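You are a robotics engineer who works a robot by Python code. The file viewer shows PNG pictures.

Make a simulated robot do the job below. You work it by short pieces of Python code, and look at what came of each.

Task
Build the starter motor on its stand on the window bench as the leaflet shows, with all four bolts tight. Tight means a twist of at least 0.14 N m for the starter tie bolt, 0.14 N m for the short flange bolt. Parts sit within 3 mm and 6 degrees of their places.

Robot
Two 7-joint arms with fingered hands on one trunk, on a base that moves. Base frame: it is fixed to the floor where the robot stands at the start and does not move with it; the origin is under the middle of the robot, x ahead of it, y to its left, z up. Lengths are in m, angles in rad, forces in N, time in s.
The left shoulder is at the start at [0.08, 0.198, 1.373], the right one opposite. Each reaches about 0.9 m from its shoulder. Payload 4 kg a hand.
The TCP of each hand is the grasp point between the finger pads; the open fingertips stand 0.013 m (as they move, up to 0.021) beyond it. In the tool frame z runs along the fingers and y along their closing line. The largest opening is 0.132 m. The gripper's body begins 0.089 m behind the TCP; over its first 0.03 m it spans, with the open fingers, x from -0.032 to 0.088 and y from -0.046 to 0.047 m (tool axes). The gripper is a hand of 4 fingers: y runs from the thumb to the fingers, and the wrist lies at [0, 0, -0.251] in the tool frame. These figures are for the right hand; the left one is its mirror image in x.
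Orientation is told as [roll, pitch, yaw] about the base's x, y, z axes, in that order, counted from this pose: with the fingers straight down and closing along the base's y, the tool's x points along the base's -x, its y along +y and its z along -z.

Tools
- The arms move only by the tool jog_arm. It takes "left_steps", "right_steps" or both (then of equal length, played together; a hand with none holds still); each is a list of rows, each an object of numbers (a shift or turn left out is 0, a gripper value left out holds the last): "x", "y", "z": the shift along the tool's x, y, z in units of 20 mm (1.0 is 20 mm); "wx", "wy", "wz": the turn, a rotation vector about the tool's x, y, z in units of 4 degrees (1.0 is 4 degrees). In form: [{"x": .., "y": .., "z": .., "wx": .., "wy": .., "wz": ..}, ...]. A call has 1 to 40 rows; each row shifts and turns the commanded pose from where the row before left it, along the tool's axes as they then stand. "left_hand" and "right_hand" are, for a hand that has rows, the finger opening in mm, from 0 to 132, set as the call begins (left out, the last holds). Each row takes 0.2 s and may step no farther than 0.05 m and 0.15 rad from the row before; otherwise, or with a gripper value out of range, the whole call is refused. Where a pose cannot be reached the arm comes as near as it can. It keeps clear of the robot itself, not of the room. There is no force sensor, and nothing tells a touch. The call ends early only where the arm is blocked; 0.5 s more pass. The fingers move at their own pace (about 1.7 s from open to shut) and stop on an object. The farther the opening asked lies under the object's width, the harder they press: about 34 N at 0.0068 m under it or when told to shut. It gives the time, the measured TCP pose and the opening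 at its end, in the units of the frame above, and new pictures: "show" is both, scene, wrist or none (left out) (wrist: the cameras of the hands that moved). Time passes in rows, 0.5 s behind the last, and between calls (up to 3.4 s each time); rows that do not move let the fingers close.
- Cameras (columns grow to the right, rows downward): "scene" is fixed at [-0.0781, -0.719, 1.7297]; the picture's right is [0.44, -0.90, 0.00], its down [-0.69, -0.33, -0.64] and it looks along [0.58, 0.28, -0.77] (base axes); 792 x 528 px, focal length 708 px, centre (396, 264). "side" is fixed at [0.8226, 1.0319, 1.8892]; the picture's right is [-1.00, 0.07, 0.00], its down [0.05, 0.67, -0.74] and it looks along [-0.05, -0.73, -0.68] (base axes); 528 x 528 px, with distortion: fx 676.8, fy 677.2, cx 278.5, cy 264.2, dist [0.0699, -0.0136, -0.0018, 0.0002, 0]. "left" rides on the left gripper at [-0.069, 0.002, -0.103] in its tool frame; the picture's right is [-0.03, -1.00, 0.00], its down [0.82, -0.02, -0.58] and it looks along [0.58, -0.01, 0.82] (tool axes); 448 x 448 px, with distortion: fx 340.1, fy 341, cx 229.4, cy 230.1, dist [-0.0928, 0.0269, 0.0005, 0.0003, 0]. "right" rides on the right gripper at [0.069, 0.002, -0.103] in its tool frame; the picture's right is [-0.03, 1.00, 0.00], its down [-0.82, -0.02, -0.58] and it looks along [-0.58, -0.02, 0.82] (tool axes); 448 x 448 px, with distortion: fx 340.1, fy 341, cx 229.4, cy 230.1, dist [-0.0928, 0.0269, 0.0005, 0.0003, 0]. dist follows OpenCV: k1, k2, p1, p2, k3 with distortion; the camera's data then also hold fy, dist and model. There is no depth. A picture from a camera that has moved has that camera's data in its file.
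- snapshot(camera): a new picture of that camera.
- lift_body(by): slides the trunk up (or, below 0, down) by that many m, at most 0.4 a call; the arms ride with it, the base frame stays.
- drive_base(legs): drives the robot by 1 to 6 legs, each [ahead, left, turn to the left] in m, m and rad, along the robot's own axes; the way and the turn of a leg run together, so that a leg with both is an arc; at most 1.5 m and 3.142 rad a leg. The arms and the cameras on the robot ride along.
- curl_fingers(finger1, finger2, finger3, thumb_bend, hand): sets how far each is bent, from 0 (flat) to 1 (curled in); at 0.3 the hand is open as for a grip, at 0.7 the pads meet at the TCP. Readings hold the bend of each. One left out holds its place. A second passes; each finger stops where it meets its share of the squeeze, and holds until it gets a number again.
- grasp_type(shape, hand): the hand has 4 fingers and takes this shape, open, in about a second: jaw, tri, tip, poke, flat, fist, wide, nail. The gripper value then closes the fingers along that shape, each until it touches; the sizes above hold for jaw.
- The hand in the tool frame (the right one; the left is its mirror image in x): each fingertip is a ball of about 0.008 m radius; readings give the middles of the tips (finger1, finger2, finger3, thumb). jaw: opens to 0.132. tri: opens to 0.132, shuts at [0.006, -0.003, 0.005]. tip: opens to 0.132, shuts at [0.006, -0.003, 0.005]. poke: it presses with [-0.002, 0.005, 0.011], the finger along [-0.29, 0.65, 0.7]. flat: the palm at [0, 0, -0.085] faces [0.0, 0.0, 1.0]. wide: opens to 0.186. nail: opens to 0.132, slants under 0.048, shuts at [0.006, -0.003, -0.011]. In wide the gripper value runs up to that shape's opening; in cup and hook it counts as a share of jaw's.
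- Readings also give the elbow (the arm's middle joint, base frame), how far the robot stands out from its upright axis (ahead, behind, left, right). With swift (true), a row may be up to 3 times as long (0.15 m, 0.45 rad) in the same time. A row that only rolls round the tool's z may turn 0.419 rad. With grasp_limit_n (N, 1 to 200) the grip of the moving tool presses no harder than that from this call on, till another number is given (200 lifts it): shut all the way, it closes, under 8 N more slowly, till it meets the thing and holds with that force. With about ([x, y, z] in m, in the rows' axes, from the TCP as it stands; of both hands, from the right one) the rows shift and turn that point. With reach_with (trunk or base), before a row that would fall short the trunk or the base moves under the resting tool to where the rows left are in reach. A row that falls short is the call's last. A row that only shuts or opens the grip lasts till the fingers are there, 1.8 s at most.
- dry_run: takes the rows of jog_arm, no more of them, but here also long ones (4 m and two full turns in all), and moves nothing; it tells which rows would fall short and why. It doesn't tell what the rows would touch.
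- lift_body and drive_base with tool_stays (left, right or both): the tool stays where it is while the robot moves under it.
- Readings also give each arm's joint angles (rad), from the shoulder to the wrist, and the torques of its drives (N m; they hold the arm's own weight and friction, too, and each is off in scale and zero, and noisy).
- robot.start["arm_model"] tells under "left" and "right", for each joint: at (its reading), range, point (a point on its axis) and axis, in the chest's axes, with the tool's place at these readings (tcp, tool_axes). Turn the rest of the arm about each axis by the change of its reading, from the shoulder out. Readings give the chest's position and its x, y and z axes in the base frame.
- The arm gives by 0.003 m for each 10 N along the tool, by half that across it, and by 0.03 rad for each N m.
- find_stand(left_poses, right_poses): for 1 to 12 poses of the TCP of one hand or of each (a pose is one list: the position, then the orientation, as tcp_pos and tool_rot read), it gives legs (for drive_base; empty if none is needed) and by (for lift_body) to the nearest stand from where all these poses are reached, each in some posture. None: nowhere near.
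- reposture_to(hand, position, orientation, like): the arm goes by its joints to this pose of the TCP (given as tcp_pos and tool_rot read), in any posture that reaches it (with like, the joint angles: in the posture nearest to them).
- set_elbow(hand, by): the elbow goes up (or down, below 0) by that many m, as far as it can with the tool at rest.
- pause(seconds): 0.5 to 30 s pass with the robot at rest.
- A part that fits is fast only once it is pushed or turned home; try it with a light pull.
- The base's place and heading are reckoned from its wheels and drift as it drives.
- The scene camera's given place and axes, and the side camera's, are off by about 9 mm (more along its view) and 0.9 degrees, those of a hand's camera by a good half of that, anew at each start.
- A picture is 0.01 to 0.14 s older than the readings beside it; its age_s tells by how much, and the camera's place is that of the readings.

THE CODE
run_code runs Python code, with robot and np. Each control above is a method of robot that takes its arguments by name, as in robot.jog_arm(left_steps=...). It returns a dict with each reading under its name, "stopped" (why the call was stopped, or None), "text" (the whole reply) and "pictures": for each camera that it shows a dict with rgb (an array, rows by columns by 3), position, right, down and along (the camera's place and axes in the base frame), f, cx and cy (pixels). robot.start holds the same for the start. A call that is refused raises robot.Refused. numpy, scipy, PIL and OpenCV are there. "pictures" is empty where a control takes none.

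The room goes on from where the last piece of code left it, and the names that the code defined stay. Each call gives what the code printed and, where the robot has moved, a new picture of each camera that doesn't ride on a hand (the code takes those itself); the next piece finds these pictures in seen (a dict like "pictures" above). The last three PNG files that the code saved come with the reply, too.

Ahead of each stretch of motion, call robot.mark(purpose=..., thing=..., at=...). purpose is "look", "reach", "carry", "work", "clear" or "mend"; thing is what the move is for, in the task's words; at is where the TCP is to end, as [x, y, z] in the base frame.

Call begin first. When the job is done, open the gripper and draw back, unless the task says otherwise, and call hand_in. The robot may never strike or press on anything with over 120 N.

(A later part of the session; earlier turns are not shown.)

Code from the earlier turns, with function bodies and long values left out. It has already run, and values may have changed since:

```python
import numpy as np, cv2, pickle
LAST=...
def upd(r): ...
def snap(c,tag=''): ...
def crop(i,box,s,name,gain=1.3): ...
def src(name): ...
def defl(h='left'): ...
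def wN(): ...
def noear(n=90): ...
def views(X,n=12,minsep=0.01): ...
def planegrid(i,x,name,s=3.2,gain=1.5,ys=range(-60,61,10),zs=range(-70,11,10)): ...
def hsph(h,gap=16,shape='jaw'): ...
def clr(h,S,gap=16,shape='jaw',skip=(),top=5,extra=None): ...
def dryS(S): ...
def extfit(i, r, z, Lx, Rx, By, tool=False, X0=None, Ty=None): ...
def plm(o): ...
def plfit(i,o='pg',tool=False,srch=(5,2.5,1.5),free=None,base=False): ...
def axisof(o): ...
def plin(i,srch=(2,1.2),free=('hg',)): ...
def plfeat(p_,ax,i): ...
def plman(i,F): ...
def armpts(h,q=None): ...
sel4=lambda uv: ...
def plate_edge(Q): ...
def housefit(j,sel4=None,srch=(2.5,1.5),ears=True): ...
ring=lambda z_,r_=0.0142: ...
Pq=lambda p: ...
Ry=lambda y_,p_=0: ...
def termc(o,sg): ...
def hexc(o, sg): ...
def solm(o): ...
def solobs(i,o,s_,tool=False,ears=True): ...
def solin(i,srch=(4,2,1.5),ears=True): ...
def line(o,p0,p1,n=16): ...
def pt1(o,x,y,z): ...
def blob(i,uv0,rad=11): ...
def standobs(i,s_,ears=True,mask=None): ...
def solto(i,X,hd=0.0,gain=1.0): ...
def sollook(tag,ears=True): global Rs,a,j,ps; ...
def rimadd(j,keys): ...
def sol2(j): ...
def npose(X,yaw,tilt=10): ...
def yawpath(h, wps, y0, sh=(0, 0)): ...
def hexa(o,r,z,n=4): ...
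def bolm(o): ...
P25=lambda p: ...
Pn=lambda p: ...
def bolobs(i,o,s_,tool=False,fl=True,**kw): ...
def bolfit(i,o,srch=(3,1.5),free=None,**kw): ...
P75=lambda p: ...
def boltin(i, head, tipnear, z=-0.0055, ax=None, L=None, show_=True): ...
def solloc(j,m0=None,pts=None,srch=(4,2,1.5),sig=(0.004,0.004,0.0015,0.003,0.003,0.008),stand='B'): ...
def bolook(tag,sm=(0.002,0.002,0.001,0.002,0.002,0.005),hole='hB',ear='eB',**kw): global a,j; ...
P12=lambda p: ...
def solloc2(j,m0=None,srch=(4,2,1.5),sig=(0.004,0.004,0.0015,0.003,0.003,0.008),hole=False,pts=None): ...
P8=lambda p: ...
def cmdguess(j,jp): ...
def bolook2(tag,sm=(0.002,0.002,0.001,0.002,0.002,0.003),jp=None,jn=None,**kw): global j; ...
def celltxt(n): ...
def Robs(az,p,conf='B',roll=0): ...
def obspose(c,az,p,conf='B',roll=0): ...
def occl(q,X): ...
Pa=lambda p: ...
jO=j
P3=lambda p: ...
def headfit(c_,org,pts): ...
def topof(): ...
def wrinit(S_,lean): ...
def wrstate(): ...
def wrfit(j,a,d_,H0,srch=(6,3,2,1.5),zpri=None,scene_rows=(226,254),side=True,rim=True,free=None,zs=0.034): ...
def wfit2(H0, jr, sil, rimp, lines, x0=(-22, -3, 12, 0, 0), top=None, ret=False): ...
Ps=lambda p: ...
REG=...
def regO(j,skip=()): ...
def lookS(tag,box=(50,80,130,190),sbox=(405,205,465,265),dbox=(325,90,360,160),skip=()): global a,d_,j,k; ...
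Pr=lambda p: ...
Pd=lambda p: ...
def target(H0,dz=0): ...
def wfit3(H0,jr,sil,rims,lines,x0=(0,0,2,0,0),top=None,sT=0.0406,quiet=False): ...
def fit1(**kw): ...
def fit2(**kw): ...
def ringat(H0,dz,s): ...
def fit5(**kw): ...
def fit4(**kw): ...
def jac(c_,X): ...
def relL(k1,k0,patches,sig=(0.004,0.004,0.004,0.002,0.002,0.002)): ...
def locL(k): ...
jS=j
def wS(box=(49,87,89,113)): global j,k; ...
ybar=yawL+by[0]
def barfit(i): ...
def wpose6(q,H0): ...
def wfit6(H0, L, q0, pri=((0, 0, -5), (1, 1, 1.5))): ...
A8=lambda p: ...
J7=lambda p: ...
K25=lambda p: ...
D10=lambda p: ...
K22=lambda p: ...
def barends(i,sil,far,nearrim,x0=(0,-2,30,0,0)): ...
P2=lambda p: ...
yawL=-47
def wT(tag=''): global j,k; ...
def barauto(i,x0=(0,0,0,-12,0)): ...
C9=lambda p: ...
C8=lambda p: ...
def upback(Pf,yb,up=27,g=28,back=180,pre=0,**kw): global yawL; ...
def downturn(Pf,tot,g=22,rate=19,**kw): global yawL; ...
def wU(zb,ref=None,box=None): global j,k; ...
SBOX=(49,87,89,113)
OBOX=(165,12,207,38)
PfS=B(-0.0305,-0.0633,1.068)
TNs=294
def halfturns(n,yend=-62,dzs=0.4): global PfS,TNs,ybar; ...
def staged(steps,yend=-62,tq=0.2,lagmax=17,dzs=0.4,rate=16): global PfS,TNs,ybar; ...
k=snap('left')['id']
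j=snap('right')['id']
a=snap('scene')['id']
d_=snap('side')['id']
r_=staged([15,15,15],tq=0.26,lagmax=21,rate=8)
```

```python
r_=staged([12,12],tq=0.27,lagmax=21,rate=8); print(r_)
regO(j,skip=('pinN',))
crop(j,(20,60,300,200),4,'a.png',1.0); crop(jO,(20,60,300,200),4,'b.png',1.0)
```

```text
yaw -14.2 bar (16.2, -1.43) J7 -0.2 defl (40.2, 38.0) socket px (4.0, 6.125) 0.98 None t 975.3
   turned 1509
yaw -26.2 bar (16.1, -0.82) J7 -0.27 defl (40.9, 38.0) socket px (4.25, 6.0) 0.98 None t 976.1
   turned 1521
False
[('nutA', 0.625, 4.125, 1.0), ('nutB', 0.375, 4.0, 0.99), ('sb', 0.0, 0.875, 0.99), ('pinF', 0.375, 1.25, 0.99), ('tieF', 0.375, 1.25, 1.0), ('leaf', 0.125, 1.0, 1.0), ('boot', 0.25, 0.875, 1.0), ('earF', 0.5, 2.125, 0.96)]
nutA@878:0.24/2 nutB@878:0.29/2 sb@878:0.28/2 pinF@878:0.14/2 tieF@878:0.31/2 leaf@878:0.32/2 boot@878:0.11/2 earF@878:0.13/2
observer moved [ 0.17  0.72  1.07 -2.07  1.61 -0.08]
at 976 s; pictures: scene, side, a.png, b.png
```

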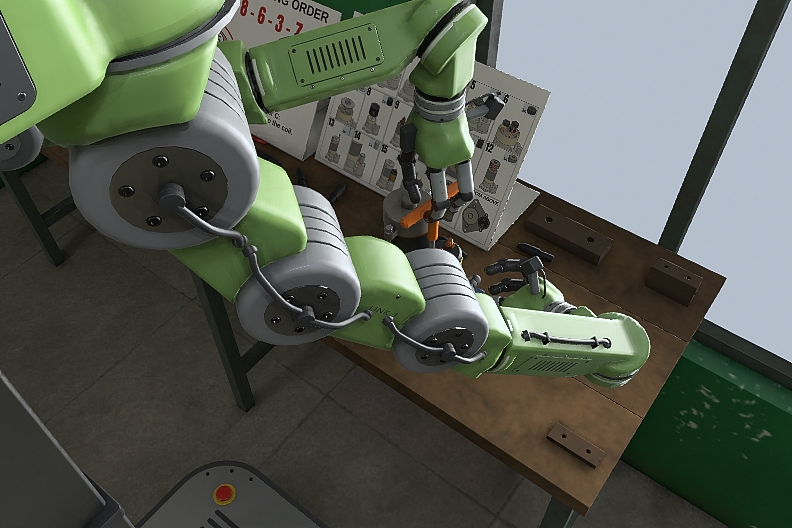

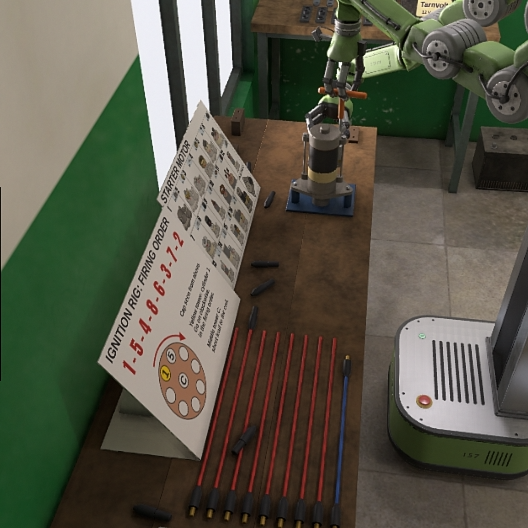

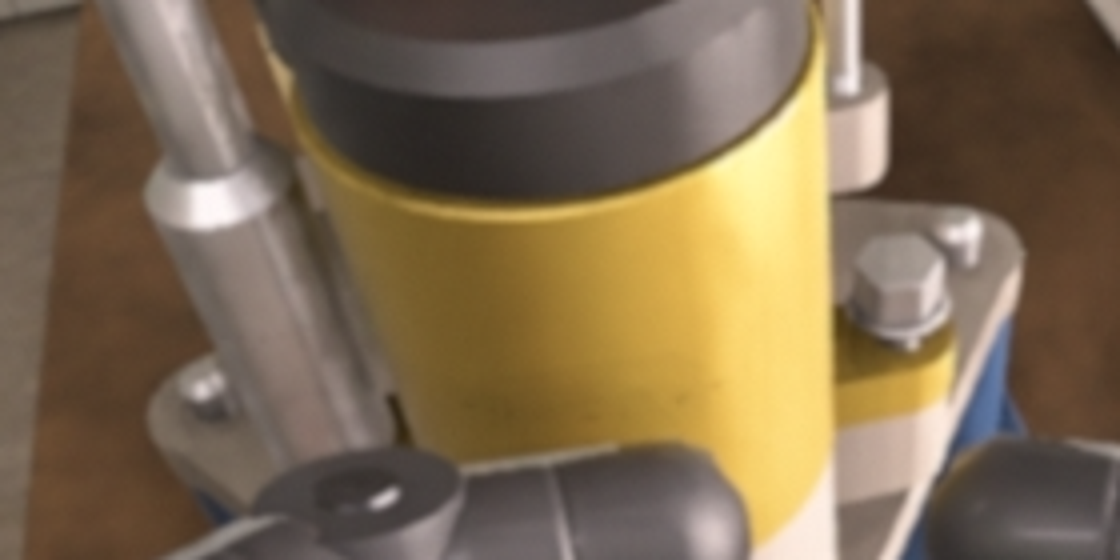

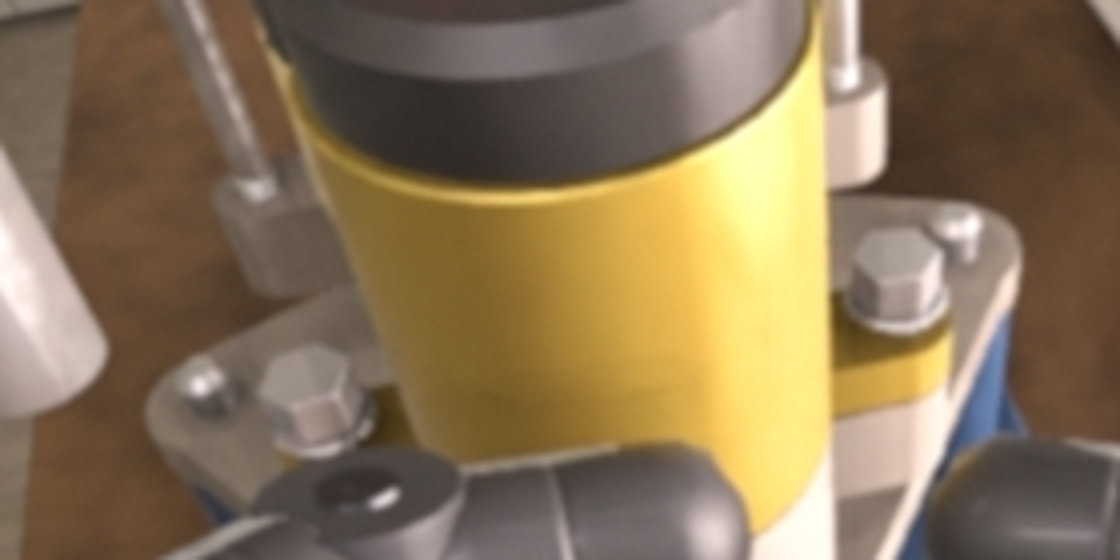

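```python
src('snap')
r=robot.snapshot(camera='left'); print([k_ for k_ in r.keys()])
vals=[]
for i in range(6):
    r=robot.snapshot(camera='left')
    if 'left_joint torques' in r: vals.append(r['left_joint torques'][6])
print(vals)
print(np.round(np.array(LAST['left_fingertips'])*1000,1).tolist(), LAST['left_joint torques'])
```

```text
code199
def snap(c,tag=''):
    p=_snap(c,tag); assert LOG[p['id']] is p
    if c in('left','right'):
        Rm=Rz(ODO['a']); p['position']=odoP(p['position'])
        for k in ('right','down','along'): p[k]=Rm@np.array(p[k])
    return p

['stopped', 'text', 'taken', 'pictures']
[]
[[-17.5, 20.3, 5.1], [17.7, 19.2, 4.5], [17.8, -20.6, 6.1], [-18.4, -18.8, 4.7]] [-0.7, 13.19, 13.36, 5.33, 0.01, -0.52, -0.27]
at 976 s; pictures: none, as the robot has not moved
```

```python
r_=staged([12],tq=0.3,lagmax=21,rate=8); print(r_)
vals=[]
for i in range(3):
    r=robot.pause(seconds=0.5); upd(r); vals.append((r['left_joint torques'][6],tuple(map(float,defl()))))
print(vals)
regO(j,skip=('pinN',))
```

```text
yaw -38.2 bar (16.6, -0.73) J7 -0.33 defl (39.6, 38.0) socket px (4.0, 6.0) 0.98 None t 976.8
   turned 1533
True
[(-0.31, (39.6, 38.0)), (-0.31, (39.5, 38.0)), (-0.33, (39.5, 38.0))]
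[('nutA', 0.75, 4.125, 1.0), ('nutB', 0.5, 4.0, 0.99), ('sb', 0.125, 0.875, 0.99), ('pinF', 0.5, 1.25, 0.99), ('tieF', 0.375, 1.25, 1.0), ('leaf', 0.125, 1.125, 1.0), ('boot', 0.25, 0.875, 1.0), ('earF', 0.625, 2.25, 0.96)]
nutA@880:0.21/2 nutB@880:0.31/2 sb@880:0.23/2 pinF@880:0.20/2 tieF@880:0.27/2 leaf@880:0.43/2 boot@880:0.09/2 earF@880:0.20/2
observer moved [ 0.15  0.77  1.07 -2.27  1.53 -0.11]
at 978 s; pictures: scene, side
```

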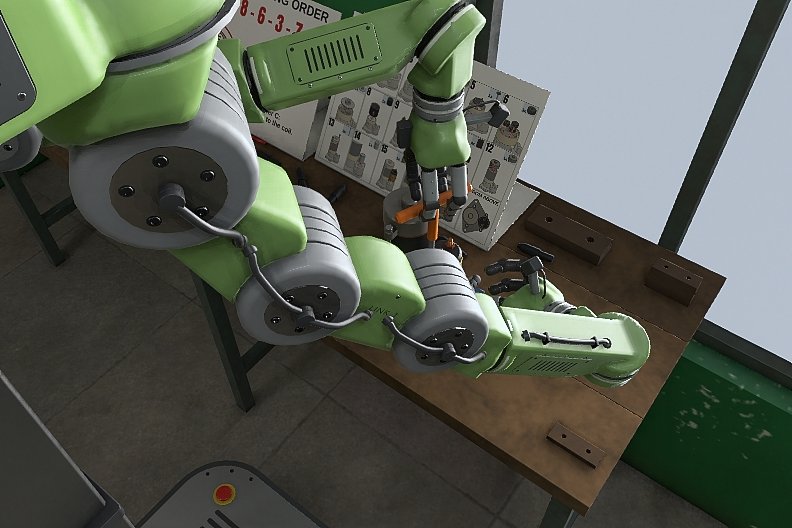

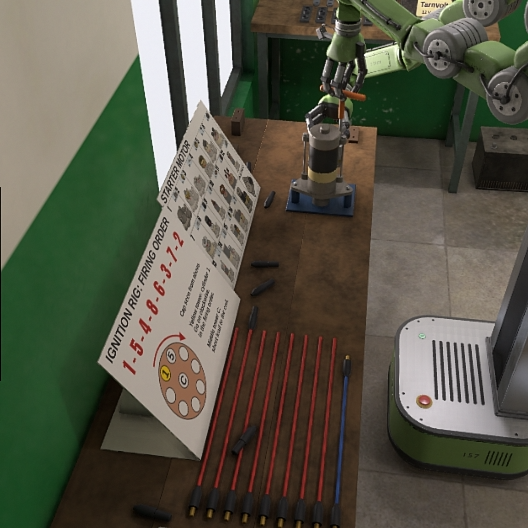

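```python
import re
hits=[]
for n in range(380,640):
    try: t=celltxt(n)
    except Exception as e: continue
    if t and 'robot.mark' in t:
        m=re.search(r"robot\.mark\(([^\n]*)",t); hits.append((n,m.group(1)[:130]))
for h_ in hits: print(h_)
```

```text
Traceback (most recent call last):
  File "code621", line 7, in <module>
    m=re.search(r"robot\.mark\(([^\n]*)",t); hits.append((n,m.group(1)[:130]))
                                                            ^^^^^^^
AttributeError: 'NoneType' object has no attribute 'group'
at 978 s; pictures: none, as the robot has not moved
```

```python
hits=[]
for n in range(380,620):
    try: t=celltxt(n)
    except Exception as e: continue
    if t and 'robot.mark(' in t:
        m=re.search(r"robot\.mark\(([^\n]*)",t); hits.append((n,m.group(1)[:130]))
for h_ in hits: print(h_)
```

```text
(381, "purpose='mend',thing='steady the cradle under the wrench bar',at=list(CMD['left'][0]))")
(384, "purpose='carry',thing='socket wrench upright over the far tie bolt',at=list(P1))")
(386, "purpose='work',thing='seat the socket on the far tie bolt',at=list(CMD['left'][0]+Bd(0,0,-15)))")
(389, "purpose='work',thing='turn the socket until it drops onto the far tie bolt',at=list(B(0.049,0.0,1.154)))")
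(394, "purpose='work',thing='turn the far tie bolt in',at=list(B(0.0473,0.0017,1.153)))")
(396, "purpose='work',thing='regrip the wrench on the far tie bolt',at=list(B(0.0473,0.0017,1.173)))")
(403, "purpose='work',thing='turn the far tie bolt in',at=list(Pf))")
(409, "purpose='work',thing='tighten the far tie bolt',at=list(Pf))")
(412, "purpose='mend',thing='back the far tie bolt off until the cap lies flat',at=list(Pf))")
(413, "purpose='reach',thing='wrench T-bar, fingertips under it',at=list(B(0.0466,0.001,1.153)))")
(414, "purpose='carry',thing='socket wrench to the near tie bolt',at=list(PN))")
(416, "purpose='look',thing='near tie bolt head past the right fingers',at=list(CMD['right'][0]))")
(419, "purpose='carry',thing='socket wrench upright over the near tie bolt',at=list(P1))")
(420, "purpose='mend',thing='steady the cradle under the wrench bar',at=list(CMD['left'][0]))")
(423, "purpose='carry',thing='socket wrench upright over the near tie bolt',at=list(P1c))")
(425, "purpose='work',thing='seat the socket on the near tie bolt',at=list(P1+Bd(0,0,-8)))")
(428, "purpose='mend',thing='socket wrench upright over the near tie bolt',at=list(P1))")
(430, "purpose='work',thing='seat the socket on the near tie bolt',at=list(P1+Bd(0,0,-7)))")
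(435, "purpose='work',thing='turn the near tie bolt in',at=list(B(-0.0493,0.0002,1.154)))")
(436, "purpose='work',thing='turn the near tie bolt in',at=list(PfN))")
(439, "purpose='work',thing='tighten the near tie bolt',at=list(PfN))")
(442, "purpose='reach',thing='wrench T-bar, fingertips under it',at=list(B(-0.0493,0.0,1.147)))")
(443, "purpose='carry',thing='socket wrench to the far tie bolt',at=list(PF))")
(448, "purpose='work',thing='seat the socket on the far tie bolt',at=list(P0+Bd(2,0.8,-20)))")
(454, "purpose='work',thing='starter tie bolt',at=B(0.0466,0.0008,1.150).tolist())")
(455, "purpose='work',thing='starter tie bolt',at=Pf.tolist())")
(474, "purpose='reach',thing='socket wrench',at=Pc.tolist())")
(478, "purpose='carry',thing='socket wrench',at=B(0.0466,0.0,1.178).tolist())")
(479, "purpose='reach',thing='plunger',at=(PH-[0,0,0.0295]).tolist())")
(481, "purpose='reach',thing='plunger',at=Pg.tolist())")
(483, "purpose='carry',thing='plunger',at=B(0,-0.068,0.885).tolist())")
(486, "purpose='carry',thing='plunger',at=(PI-[0,0,0.028]).tolist())")
(493, "purpose='clear',thing='plunger',at=(P0+Bd(0,-8,34)).tolist())")
(495, "purpose='reach',thing='solenoid',at=(PS-[0,0,0.045]).tolist())")
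(497, "purpose='reach',thing='solenoid',at=Pg.tolist())")
(501, "purpose='carry',thing='solenoid',at=B(0,-0.068,0.92).tolist())")
(502, "purpose='carry',thing='solenoid',at=(PSH+Bd(0,8,-30.5)).tolist())")
(510, "purpose='clear',thing='solenoid',at=(P0+Bd(0,-10,50)).tolist())")
(513, "purpose='reach',thing='short flange bolt',at=npose(B(-0.0707,-0.3405,0.785),10)[0].tolist())")
(517, "purpose='reach',thing='short flange bolt',at=(Pp-[0,0,0.011]).tolist())")
(520, "purpose='carry',thing='short flange bolt',at=npose(B(-0.037,-0.068,EAR+0.01),10)[0].tolist())")
(537, "purpose='carry',thing='short flange bolt',at=(P0+[0,0,-0.005]).tolist())")
(538, "purpose='clear',thing='short flange bolt',at=CMD['right'][0].tolist())")
(544, "purpose='reach',thing='short flange bolt',at=npose(Xn,-148)[0].tolist())")
(548, "purpose='carry',thing='short flange bolt',at=npose(B(0.037,-0.068,EAR+0.01),-191)[0].tolist())")
(561, "purpose='clear',thing='short flange bolt',at=CMD['right'][0].tolist())")
(572, "purpose='carry',thing='socket wrench to the near short flange bolt',at=B(-0.037,-0.068,1.064).tolist())")
(578, "purpose='carry',thing='socket wrench upright over the near short flange bolt',at=P1.tolist())")
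(583, "purpose='work',thing='seat the socket on the near short flange bolt',at=(P0+Bd(-0.8,0.7,-8)).tolist())")
(588, "purpose='mend',thing='socket wrench upright over the near short flange bolt',at=P1.tolist())")
(593, "purpose='work',thing='seat the socket on the near short flange bolt',at=(P0+Bd(0,0,-6)).tolist())")
(597, "purpose='work',thing='turn the near short flange bolt in',at=PfS.tolist())")
(603, "purpose='mend',thing='socket wrench leaning on the bolt',at=(PWh+RW@[0,0,0.045]).tolist())")
(606, "purpose='mend',thing='stand the socket wrench upright on the bolt',at=Pe.tolist())")
(609, "purpose='work',thing='turn the near short flange bolt in',at=PfS.tolist())")
(617, "purpose='work',thing='near short flange bolt (tighten with the T-wrench)',at=[float(x) for x in PfS])")
at 978 s; pictures: none, as the robot has not moved
```

```python
for n in [442,443,474,475,476,477,478,572,573,574,575,576,577,578]:
    print('#####',n); print(celltxt(n))
```

```text
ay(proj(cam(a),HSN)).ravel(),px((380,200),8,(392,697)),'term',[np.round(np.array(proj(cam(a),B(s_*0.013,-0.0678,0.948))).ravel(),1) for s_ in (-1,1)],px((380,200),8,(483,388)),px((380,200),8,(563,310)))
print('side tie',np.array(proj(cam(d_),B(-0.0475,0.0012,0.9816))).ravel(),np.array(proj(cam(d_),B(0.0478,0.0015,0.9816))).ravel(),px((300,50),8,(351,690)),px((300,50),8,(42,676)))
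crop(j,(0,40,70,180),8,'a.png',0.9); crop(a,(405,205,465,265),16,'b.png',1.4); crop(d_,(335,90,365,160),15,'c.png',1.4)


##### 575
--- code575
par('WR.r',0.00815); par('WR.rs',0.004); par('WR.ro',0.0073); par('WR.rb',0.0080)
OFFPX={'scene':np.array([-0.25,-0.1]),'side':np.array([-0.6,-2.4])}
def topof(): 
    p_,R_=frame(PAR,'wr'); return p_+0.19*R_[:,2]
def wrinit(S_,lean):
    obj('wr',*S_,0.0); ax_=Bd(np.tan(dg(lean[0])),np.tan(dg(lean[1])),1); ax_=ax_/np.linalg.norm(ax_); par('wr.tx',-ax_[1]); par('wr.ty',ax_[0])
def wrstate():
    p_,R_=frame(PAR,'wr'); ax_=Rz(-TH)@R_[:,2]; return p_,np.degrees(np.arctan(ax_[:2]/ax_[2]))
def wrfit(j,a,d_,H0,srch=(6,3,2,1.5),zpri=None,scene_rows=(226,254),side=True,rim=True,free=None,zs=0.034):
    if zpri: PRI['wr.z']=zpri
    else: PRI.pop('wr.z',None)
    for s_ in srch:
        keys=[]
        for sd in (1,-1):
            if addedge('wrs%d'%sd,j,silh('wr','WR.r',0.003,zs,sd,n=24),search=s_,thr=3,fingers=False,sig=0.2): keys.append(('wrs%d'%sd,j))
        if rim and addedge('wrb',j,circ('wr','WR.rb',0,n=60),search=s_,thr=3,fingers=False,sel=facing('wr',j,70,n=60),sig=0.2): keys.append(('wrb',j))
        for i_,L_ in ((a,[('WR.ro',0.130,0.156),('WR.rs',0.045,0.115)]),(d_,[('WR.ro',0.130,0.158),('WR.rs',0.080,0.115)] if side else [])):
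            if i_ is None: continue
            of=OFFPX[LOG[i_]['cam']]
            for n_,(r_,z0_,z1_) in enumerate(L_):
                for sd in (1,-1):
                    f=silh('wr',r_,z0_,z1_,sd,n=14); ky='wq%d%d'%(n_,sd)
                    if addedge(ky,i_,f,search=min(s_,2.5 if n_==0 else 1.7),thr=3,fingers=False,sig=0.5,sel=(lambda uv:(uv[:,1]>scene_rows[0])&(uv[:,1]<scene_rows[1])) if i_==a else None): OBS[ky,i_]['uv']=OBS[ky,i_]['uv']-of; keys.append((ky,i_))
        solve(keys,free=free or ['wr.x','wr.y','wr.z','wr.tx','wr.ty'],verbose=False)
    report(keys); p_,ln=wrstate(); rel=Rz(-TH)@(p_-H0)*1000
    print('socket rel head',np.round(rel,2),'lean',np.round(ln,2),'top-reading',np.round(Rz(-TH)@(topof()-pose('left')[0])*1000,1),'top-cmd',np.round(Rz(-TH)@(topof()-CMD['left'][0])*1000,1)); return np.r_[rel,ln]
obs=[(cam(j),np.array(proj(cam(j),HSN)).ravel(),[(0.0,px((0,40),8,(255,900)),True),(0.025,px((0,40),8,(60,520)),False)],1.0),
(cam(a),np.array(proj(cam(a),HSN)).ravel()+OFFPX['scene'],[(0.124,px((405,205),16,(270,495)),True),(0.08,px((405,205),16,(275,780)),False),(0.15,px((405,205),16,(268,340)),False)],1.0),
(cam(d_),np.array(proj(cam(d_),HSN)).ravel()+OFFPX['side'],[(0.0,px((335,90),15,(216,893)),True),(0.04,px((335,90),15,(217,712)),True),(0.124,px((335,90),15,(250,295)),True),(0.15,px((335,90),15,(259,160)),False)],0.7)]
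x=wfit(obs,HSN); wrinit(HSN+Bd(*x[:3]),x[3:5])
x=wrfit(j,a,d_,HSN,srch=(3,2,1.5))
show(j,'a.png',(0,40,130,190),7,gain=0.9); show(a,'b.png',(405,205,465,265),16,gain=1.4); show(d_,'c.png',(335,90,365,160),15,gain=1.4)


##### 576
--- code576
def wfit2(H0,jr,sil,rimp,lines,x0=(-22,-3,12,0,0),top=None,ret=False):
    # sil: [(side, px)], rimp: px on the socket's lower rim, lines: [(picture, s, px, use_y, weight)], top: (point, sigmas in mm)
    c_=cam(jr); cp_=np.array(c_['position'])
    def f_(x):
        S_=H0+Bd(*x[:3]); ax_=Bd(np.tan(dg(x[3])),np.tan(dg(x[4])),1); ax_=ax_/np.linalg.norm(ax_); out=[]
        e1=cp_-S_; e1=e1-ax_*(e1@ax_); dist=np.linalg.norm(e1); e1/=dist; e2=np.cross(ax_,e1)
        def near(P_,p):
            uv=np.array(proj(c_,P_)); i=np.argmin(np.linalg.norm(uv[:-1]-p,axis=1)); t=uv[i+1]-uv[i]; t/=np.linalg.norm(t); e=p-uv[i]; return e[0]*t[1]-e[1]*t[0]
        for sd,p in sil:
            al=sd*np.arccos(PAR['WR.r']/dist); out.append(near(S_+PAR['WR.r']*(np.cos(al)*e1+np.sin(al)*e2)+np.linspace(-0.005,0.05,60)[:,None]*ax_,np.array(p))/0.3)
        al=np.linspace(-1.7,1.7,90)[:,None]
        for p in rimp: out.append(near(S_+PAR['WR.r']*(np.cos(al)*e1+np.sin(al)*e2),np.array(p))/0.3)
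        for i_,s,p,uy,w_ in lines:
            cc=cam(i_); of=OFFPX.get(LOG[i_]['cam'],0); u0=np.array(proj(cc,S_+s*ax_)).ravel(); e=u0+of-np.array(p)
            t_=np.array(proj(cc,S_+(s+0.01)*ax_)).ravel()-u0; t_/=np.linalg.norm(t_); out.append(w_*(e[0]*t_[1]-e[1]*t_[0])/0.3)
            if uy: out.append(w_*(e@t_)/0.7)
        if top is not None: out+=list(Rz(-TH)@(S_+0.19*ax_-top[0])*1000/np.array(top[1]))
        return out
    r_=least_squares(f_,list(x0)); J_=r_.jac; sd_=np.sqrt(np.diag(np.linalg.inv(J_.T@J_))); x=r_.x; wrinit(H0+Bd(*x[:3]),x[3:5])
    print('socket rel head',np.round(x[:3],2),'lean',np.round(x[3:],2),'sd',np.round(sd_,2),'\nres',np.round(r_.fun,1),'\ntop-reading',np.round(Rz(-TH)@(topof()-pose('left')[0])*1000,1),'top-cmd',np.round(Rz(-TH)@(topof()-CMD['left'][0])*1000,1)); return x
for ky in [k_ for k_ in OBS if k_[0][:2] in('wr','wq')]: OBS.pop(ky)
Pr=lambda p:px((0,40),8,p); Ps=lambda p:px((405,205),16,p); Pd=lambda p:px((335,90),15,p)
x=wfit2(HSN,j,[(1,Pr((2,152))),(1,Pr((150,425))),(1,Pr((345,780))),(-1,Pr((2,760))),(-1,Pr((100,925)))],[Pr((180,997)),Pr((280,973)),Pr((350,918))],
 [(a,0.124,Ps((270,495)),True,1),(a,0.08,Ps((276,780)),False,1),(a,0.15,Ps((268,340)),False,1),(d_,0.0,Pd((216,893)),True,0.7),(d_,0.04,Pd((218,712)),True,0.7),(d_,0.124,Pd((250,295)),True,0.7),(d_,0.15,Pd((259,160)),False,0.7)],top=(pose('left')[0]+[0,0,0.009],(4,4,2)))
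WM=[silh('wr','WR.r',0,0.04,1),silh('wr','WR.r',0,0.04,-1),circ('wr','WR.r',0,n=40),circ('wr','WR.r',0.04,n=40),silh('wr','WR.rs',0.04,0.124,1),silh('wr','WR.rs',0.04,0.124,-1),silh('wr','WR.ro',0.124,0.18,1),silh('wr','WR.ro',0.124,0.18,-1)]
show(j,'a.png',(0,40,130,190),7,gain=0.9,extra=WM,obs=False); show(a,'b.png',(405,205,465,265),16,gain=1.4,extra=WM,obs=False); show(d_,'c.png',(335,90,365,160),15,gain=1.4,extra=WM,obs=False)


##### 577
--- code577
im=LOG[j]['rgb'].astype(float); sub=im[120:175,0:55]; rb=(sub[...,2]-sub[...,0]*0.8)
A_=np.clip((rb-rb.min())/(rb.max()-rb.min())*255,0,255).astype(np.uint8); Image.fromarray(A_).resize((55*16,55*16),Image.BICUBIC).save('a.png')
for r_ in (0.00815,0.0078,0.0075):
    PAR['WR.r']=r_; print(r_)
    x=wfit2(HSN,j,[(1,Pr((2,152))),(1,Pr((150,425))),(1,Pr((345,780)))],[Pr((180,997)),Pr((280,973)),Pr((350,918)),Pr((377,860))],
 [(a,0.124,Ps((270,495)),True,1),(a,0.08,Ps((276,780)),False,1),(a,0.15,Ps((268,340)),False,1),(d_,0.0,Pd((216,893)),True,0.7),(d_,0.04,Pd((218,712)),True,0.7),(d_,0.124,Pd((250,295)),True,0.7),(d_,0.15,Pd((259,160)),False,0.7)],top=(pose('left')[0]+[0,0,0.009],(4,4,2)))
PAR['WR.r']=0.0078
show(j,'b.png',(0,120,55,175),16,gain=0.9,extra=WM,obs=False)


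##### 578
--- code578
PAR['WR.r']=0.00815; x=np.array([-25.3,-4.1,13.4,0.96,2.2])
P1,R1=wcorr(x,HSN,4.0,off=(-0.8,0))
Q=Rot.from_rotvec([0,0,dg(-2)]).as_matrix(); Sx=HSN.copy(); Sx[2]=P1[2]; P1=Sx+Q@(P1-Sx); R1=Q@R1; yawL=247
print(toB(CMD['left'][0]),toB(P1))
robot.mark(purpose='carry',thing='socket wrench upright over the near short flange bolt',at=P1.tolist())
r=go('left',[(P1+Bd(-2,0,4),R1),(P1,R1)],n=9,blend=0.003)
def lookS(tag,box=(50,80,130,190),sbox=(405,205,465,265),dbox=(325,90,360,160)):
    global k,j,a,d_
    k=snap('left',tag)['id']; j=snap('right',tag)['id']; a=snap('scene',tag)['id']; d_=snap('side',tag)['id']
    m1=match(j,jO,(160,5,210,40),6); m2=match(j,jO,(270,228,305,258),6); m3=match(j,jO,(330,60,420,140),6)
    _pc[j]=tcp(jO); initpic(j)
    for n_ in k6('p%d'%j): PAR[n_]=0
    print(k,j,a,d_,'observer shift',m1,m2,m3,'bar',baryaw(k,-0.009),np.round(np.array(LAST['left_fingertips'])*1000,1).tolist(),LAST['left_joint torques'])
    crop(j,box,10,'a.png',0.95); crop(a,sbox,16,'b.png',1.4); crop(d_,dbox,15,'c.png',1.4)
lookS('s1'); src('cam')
at 978 s; pictures: none, as the robot has not moved
```

```python
for n in range(579,599):
    print('#####',n); print(celltxt(n))
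```

```text
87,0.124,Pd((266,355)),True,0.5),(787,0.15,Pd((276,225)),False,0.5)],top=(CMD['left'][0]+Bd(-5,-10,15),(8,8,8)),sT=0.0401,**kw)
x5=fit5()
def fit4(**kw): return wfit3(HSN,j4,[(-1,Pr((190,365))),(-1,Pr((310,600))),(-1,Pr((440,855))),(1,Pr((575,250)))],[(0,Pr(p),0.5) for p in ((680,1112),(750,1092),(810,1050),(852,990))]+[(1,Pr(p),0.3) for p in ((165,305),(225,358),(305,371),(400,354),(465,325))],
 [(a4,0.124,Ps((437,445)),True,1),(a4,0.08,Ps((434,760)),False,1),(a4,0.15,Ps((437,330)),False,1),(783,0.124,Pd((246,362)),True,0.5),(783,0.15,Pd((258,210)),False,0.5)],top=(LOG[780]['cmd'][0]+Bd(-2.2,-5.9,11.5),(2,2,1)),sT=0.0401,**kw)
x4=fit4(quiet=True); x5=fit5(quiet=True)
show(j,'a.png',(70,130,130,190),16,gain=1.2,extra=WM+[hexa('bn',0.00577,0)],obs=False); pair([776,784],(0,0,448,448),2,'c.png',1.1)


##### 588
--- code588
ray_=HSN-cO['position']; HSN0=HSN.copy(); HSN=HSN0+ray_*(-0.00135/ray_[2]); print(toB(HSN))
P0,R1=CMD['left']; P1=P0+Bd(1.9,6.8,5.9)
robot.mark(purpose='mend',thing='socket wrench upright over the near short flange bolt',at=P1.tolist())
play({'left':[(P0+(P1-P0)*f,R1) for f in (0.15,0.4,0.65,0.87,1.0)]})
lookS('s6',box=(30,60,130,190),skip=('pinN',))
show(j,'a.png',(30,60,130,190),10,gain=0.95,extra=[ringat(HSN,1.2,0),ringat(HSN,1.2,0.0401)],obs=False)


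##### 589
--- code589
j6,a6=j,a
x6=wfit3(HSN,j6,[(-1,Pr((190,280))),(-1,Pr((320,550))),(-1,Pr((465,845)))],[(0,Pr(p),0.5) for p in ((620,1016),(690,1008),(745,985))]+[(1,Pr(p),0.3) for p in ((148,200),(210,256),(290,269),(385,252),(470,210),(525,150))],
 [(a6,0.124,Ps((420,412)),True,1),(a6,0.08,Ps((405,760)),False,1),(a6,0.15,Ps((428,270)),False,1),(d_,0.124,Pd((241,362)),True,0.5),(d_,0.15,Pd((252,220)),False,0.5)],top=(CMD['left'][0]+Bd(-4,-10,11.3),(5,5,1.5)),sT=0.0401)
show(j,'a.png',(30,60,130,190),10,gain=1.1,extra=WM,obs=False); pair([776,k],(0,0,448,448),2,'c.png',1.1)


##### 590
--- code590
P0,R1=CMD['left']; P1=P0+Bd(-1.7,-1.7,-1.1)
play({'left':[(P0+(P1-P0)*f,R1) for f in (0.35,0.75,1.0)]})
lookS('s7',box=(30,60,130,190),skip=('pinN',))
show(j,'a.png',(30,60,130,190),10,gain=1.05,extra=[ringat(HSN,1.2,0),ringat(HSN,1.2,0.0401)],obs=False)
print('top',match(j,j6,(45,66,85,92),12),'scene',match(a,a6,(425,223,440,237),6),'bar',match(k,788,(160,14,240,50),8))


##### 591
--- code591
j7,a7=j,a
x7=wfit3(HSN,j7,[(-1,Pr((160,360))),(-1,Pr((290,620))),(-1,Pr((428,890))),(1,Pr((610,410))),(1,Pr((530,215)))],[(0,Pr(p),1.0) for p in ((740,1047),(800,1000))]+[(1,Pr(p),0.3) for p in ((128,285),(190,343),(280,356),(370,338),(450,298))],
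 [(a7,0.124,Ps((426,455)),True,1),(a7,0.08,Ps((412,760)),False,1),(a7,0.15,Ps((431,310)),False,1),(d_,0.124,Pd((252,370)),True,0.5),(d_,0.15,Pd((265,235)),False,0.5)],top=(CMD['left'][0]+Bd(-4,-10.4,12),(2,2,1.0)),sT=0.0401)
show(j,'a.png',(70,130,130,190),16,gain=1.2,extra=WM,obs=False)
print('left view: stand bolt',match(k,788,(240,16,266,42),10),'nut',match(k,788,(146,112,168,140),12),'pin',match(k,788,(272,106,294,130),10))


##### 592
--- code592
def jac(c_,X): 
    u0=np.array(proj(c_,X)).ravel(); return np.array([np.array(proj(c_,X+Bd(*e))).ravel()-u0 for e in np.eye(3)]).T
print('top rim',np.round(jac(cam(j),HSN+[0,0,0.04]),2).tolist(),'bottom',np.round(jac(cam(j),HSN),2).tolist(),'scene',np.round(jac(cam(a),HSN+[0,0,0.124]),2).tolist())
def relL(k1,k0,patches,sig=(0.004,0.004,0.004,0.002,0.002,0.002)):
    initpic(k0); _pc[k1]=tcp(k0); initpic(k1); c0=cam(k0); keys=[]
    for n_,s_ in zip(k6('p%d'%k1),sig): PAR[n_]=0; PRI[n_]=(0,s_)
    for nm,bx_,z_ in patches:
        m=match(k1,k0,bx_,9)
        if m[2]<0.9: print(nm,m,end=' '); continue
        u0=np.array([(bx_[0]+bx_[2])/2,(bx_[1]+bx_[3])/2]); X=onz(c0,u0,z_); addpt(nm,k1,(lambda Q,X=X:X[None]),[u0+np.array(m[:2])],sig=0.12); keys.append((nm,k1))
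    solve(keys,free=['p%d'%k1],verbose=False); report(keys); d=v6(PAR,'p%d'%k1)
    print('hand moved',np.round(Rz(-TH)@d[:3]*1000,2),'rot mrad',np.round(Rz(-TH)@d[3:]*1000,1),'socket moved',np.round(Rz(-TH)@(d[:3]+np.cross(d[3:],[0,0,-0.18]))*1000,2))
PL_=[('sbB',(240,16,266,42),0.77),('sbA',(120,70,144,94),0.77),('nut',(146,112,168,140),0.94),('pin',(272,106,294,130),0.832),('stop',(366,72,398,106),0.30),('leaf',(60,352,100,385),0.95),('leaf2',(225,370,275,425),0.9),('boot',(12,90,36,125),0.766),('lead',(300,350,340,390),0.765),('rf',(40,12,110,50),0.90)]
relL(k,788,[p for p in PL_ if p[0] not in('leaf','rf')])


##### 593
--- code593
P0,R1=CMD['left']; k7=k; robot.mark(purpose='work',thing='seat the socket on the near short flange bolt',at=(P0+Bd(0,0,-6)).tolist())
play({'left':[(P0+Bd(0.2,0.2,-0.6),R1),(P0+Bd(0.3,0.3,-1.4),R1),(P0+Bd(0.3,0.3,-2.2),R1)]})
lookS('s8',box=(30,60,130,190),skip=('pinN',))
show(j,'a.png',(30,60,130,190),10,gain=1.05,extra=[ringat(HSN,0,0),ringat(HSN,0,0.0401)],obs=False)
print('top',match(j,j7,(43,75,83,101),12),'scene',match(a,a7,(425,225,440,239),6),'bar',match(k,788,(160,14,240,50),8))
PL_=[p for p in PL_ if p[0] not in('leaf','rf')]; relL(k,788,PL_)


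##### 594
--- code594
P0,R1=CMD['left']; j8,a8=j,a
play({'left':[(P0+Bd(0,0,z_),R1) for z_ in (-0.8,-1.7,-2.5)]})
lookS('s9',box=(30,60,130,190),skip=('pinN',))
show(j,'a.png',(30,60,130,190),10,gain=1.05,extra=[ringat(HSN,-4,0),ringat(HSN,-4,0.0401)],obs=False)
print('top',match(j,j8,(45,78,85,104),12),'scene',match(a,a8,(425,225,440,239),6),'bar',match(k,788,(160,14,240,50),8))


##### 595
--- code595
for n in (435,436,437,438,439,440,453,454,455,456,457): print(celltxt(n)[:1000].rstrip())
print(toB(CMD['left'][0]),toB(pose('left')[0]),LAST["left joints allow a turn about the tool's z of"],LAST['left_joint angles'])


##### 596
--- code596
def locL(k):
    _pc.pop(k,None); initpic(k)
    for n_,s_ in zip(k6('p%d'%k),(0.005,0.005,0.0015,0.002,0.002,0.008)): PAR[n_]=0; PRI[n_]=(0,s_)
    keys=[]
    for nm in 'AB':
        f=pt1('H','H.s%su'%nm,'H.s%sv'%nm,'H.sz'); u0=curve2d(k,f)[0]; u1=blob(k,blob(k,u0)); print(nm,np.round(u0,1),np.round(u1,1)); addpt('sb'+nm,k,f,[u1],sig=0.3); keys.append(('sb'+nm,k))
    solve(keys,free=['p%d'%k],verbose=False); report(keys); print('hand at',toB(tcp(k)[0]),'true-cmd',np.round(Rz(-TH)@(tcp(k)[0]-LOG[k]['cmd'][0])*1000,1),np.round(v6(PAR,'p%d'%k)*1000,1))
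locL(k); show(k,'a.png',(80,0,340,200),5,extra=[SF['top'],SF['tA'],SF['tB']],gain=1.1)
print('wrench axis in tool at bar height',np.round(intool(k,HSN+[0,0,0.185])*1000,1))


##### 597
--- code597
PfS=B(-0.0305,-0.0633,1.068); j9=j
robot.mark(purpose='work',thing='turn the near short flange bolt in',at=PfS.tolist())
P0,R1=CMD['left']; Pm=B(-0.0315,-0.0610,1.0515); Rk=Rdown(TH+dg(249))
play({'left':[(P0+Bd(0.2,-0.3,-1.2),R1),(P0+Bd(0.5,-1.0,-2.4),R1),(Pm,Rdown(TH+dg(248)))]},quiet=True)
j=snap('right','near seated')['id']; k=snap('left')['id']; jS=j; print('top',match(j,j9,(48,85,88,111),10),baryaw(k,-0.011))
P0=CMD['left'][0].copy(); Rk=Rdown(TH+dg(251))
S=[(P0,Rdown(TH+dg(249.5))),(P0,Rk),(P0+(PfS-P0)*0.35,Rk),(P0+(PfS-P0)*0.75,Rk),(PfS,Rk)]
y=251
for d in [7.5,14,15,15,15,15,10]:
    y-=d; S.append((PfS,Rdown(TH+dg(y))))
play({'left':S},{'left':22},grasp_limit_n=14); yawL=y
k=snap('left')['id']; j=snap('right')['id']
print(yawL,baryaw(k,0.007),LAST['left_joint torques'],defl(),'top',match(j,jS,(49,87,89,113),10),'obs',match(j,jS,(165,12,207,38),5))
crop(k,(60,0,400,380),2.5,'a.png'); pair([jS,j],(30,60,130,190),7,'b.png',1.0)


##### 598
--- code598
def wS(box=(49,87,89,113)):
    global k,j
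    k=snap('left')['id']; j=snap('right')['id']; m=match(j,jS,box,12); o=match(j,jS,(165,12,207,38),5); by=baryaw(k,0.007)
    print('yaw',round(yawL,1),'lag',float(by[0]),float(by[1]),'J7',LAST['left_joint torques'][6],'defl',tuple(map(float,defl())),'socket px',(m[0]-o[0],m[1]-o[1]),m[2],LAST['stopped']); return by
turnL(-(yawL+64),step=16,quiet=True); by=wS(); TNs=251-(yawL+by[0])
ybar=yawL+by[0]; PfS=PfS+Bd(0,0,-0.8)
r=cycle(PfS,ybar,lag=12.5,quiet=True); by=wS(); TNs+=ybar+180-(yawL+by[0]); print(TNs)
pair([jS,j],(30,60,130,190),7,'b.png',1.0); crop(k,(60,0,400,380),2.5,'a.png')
at 978 s; pictures: none, as the robot has not moved
```

```python
for n in [442,443,474,475,476,477,478]:
    print('#####',n); print(celltxt(n)[:1500])
```

```text
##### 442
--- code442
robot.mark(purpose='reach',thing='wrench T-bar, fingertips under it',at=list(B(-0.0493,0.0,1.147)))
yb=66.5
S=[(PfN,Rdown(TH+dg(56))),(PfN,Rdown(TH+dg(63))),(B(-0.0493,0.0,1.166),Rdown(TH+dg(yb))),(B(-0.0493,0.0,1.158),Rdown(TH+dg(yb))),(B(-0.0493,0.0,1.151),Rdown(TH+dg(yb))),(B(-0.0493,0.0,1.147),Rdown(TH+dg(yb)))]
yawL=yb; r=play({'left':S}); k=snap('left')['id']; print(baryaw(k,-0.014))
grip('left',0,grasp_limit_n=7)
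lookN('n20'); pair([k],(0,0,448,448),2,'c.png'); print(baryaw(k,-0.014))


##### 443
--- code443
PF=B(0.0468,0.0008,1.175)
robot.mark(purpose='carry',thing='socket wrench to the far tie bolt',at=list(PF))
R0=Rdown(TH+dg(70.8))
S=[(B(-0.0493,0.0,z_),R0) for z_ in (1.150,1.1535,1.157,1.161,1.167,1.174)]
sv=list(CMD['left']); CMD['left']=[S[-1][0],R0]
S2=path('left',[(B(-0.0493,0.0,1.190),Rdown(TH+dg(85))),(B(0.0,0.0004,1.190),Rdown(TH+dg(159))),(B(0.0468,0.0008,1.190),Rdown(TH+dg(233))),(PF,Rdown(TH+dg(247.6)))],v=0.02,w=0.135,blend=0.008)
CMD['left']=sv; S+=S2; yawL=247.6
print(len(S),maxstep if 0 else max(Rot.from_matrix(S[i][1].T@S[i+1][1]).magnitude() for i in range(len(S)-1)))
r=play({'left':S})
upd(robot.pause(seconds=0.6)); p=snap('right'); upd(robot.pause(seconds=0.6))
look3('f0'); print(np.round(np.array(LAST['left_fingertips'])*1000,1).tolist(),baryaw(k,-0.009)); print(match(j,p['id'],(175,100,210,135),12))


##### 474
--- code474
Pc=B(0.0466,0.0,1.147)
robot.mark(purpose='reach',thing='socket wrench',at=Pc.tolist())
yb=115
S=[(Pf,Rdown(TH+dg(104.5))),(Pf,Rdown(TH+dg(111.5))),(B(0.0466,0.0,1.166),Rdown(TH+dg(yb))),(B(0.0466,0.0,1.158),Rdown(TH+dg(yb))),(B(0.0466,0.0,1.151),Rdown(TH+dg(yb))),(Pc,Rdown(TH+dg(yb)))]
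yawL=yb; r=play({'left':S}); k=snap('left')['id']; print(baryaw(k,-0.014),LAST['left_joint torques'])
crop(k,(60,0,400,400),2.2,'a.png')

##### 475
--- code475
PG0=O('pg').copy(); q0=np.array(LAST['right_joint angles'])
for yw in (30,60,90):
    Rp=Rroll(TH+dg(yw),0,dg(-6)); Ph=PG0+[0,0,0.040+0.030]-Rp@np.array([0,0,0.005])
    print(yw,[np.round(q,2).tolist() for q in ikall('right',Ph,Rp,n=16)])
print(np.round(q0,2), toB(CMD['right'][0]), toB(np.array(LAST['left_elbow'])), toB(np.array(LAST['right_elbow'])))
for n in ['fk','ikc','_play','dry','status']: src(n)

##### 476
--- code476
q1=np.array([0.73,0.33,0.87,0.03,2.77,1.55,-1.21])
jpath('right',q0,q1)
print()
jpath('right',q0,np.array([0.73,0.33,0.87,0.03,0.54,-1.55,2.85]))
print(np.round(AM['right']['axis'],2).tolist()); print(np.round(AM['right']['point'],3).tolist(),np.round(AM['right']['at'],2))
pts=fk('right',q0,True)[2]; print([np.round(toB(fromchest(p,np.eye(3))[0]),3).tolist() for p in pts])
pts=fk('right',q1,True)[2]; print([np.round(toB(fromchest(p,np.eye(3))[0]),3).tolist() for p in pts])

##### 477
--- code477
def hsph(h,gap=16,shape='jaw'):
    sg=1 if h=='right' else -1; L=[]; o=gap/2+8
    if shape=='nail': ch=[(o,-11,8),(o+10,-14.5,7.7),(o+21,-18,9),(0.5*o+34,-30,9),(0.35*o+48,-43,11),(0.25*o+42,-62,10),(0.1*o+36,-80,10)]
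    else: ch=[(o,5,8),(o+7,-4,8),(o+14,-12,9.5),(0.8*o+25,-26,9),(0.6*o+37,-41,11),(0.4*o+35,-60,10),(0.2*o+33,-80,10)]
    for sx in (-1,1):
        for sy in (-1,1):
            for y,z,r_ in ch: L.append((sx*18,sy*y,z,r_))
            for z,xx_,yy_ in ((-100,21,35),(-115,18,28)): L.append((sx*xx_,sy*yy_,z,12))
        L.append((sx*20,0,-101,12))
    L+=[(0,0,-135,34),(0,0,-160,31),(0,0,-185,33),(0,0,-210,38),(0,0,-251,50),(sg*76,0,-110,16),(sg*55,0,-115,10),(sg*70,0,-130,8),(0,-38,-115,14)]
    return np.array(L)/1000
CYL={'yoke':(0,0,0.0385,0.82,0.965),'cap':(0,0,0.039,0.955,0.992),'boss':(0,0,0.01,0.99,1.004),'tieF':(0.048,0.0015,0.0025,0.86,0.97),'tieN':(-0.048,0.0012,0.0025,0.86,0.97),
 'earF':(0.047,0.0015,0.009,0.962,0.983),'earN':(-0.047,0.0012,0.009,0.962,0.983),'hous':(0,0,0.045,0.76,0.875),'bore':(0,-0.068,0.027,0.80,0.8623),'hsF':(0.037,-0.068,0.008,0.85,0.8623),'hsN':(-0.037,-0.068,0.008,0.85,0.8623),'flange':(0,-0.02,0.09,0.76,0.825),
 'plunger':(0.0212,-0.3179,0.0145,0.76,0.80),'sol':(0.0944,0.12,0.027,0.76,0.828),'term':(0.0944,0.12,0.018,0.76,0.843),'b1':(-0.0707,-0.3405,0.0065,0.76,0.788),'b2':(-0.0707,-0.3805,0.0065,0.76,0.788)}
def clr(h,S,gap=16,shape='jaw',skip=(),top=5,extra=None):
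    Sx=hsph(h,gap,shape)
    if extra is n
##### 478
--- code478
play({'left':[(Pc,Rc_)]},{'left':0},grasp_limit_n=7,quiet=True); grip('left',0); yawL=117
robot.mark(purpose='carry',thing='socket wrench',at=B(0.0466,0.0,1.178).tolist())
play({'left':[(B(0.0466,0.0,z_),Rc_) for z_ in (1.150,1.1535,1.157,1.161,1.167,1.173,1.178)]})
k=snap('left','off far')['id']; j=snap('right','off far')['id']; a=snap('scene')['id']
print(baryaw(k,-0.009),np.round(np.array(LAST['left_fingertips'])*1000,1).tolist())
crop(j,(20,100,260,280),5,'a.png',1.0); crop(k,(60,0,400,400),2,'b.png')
at 978 s; pictures: none, as the robot has not moved
```

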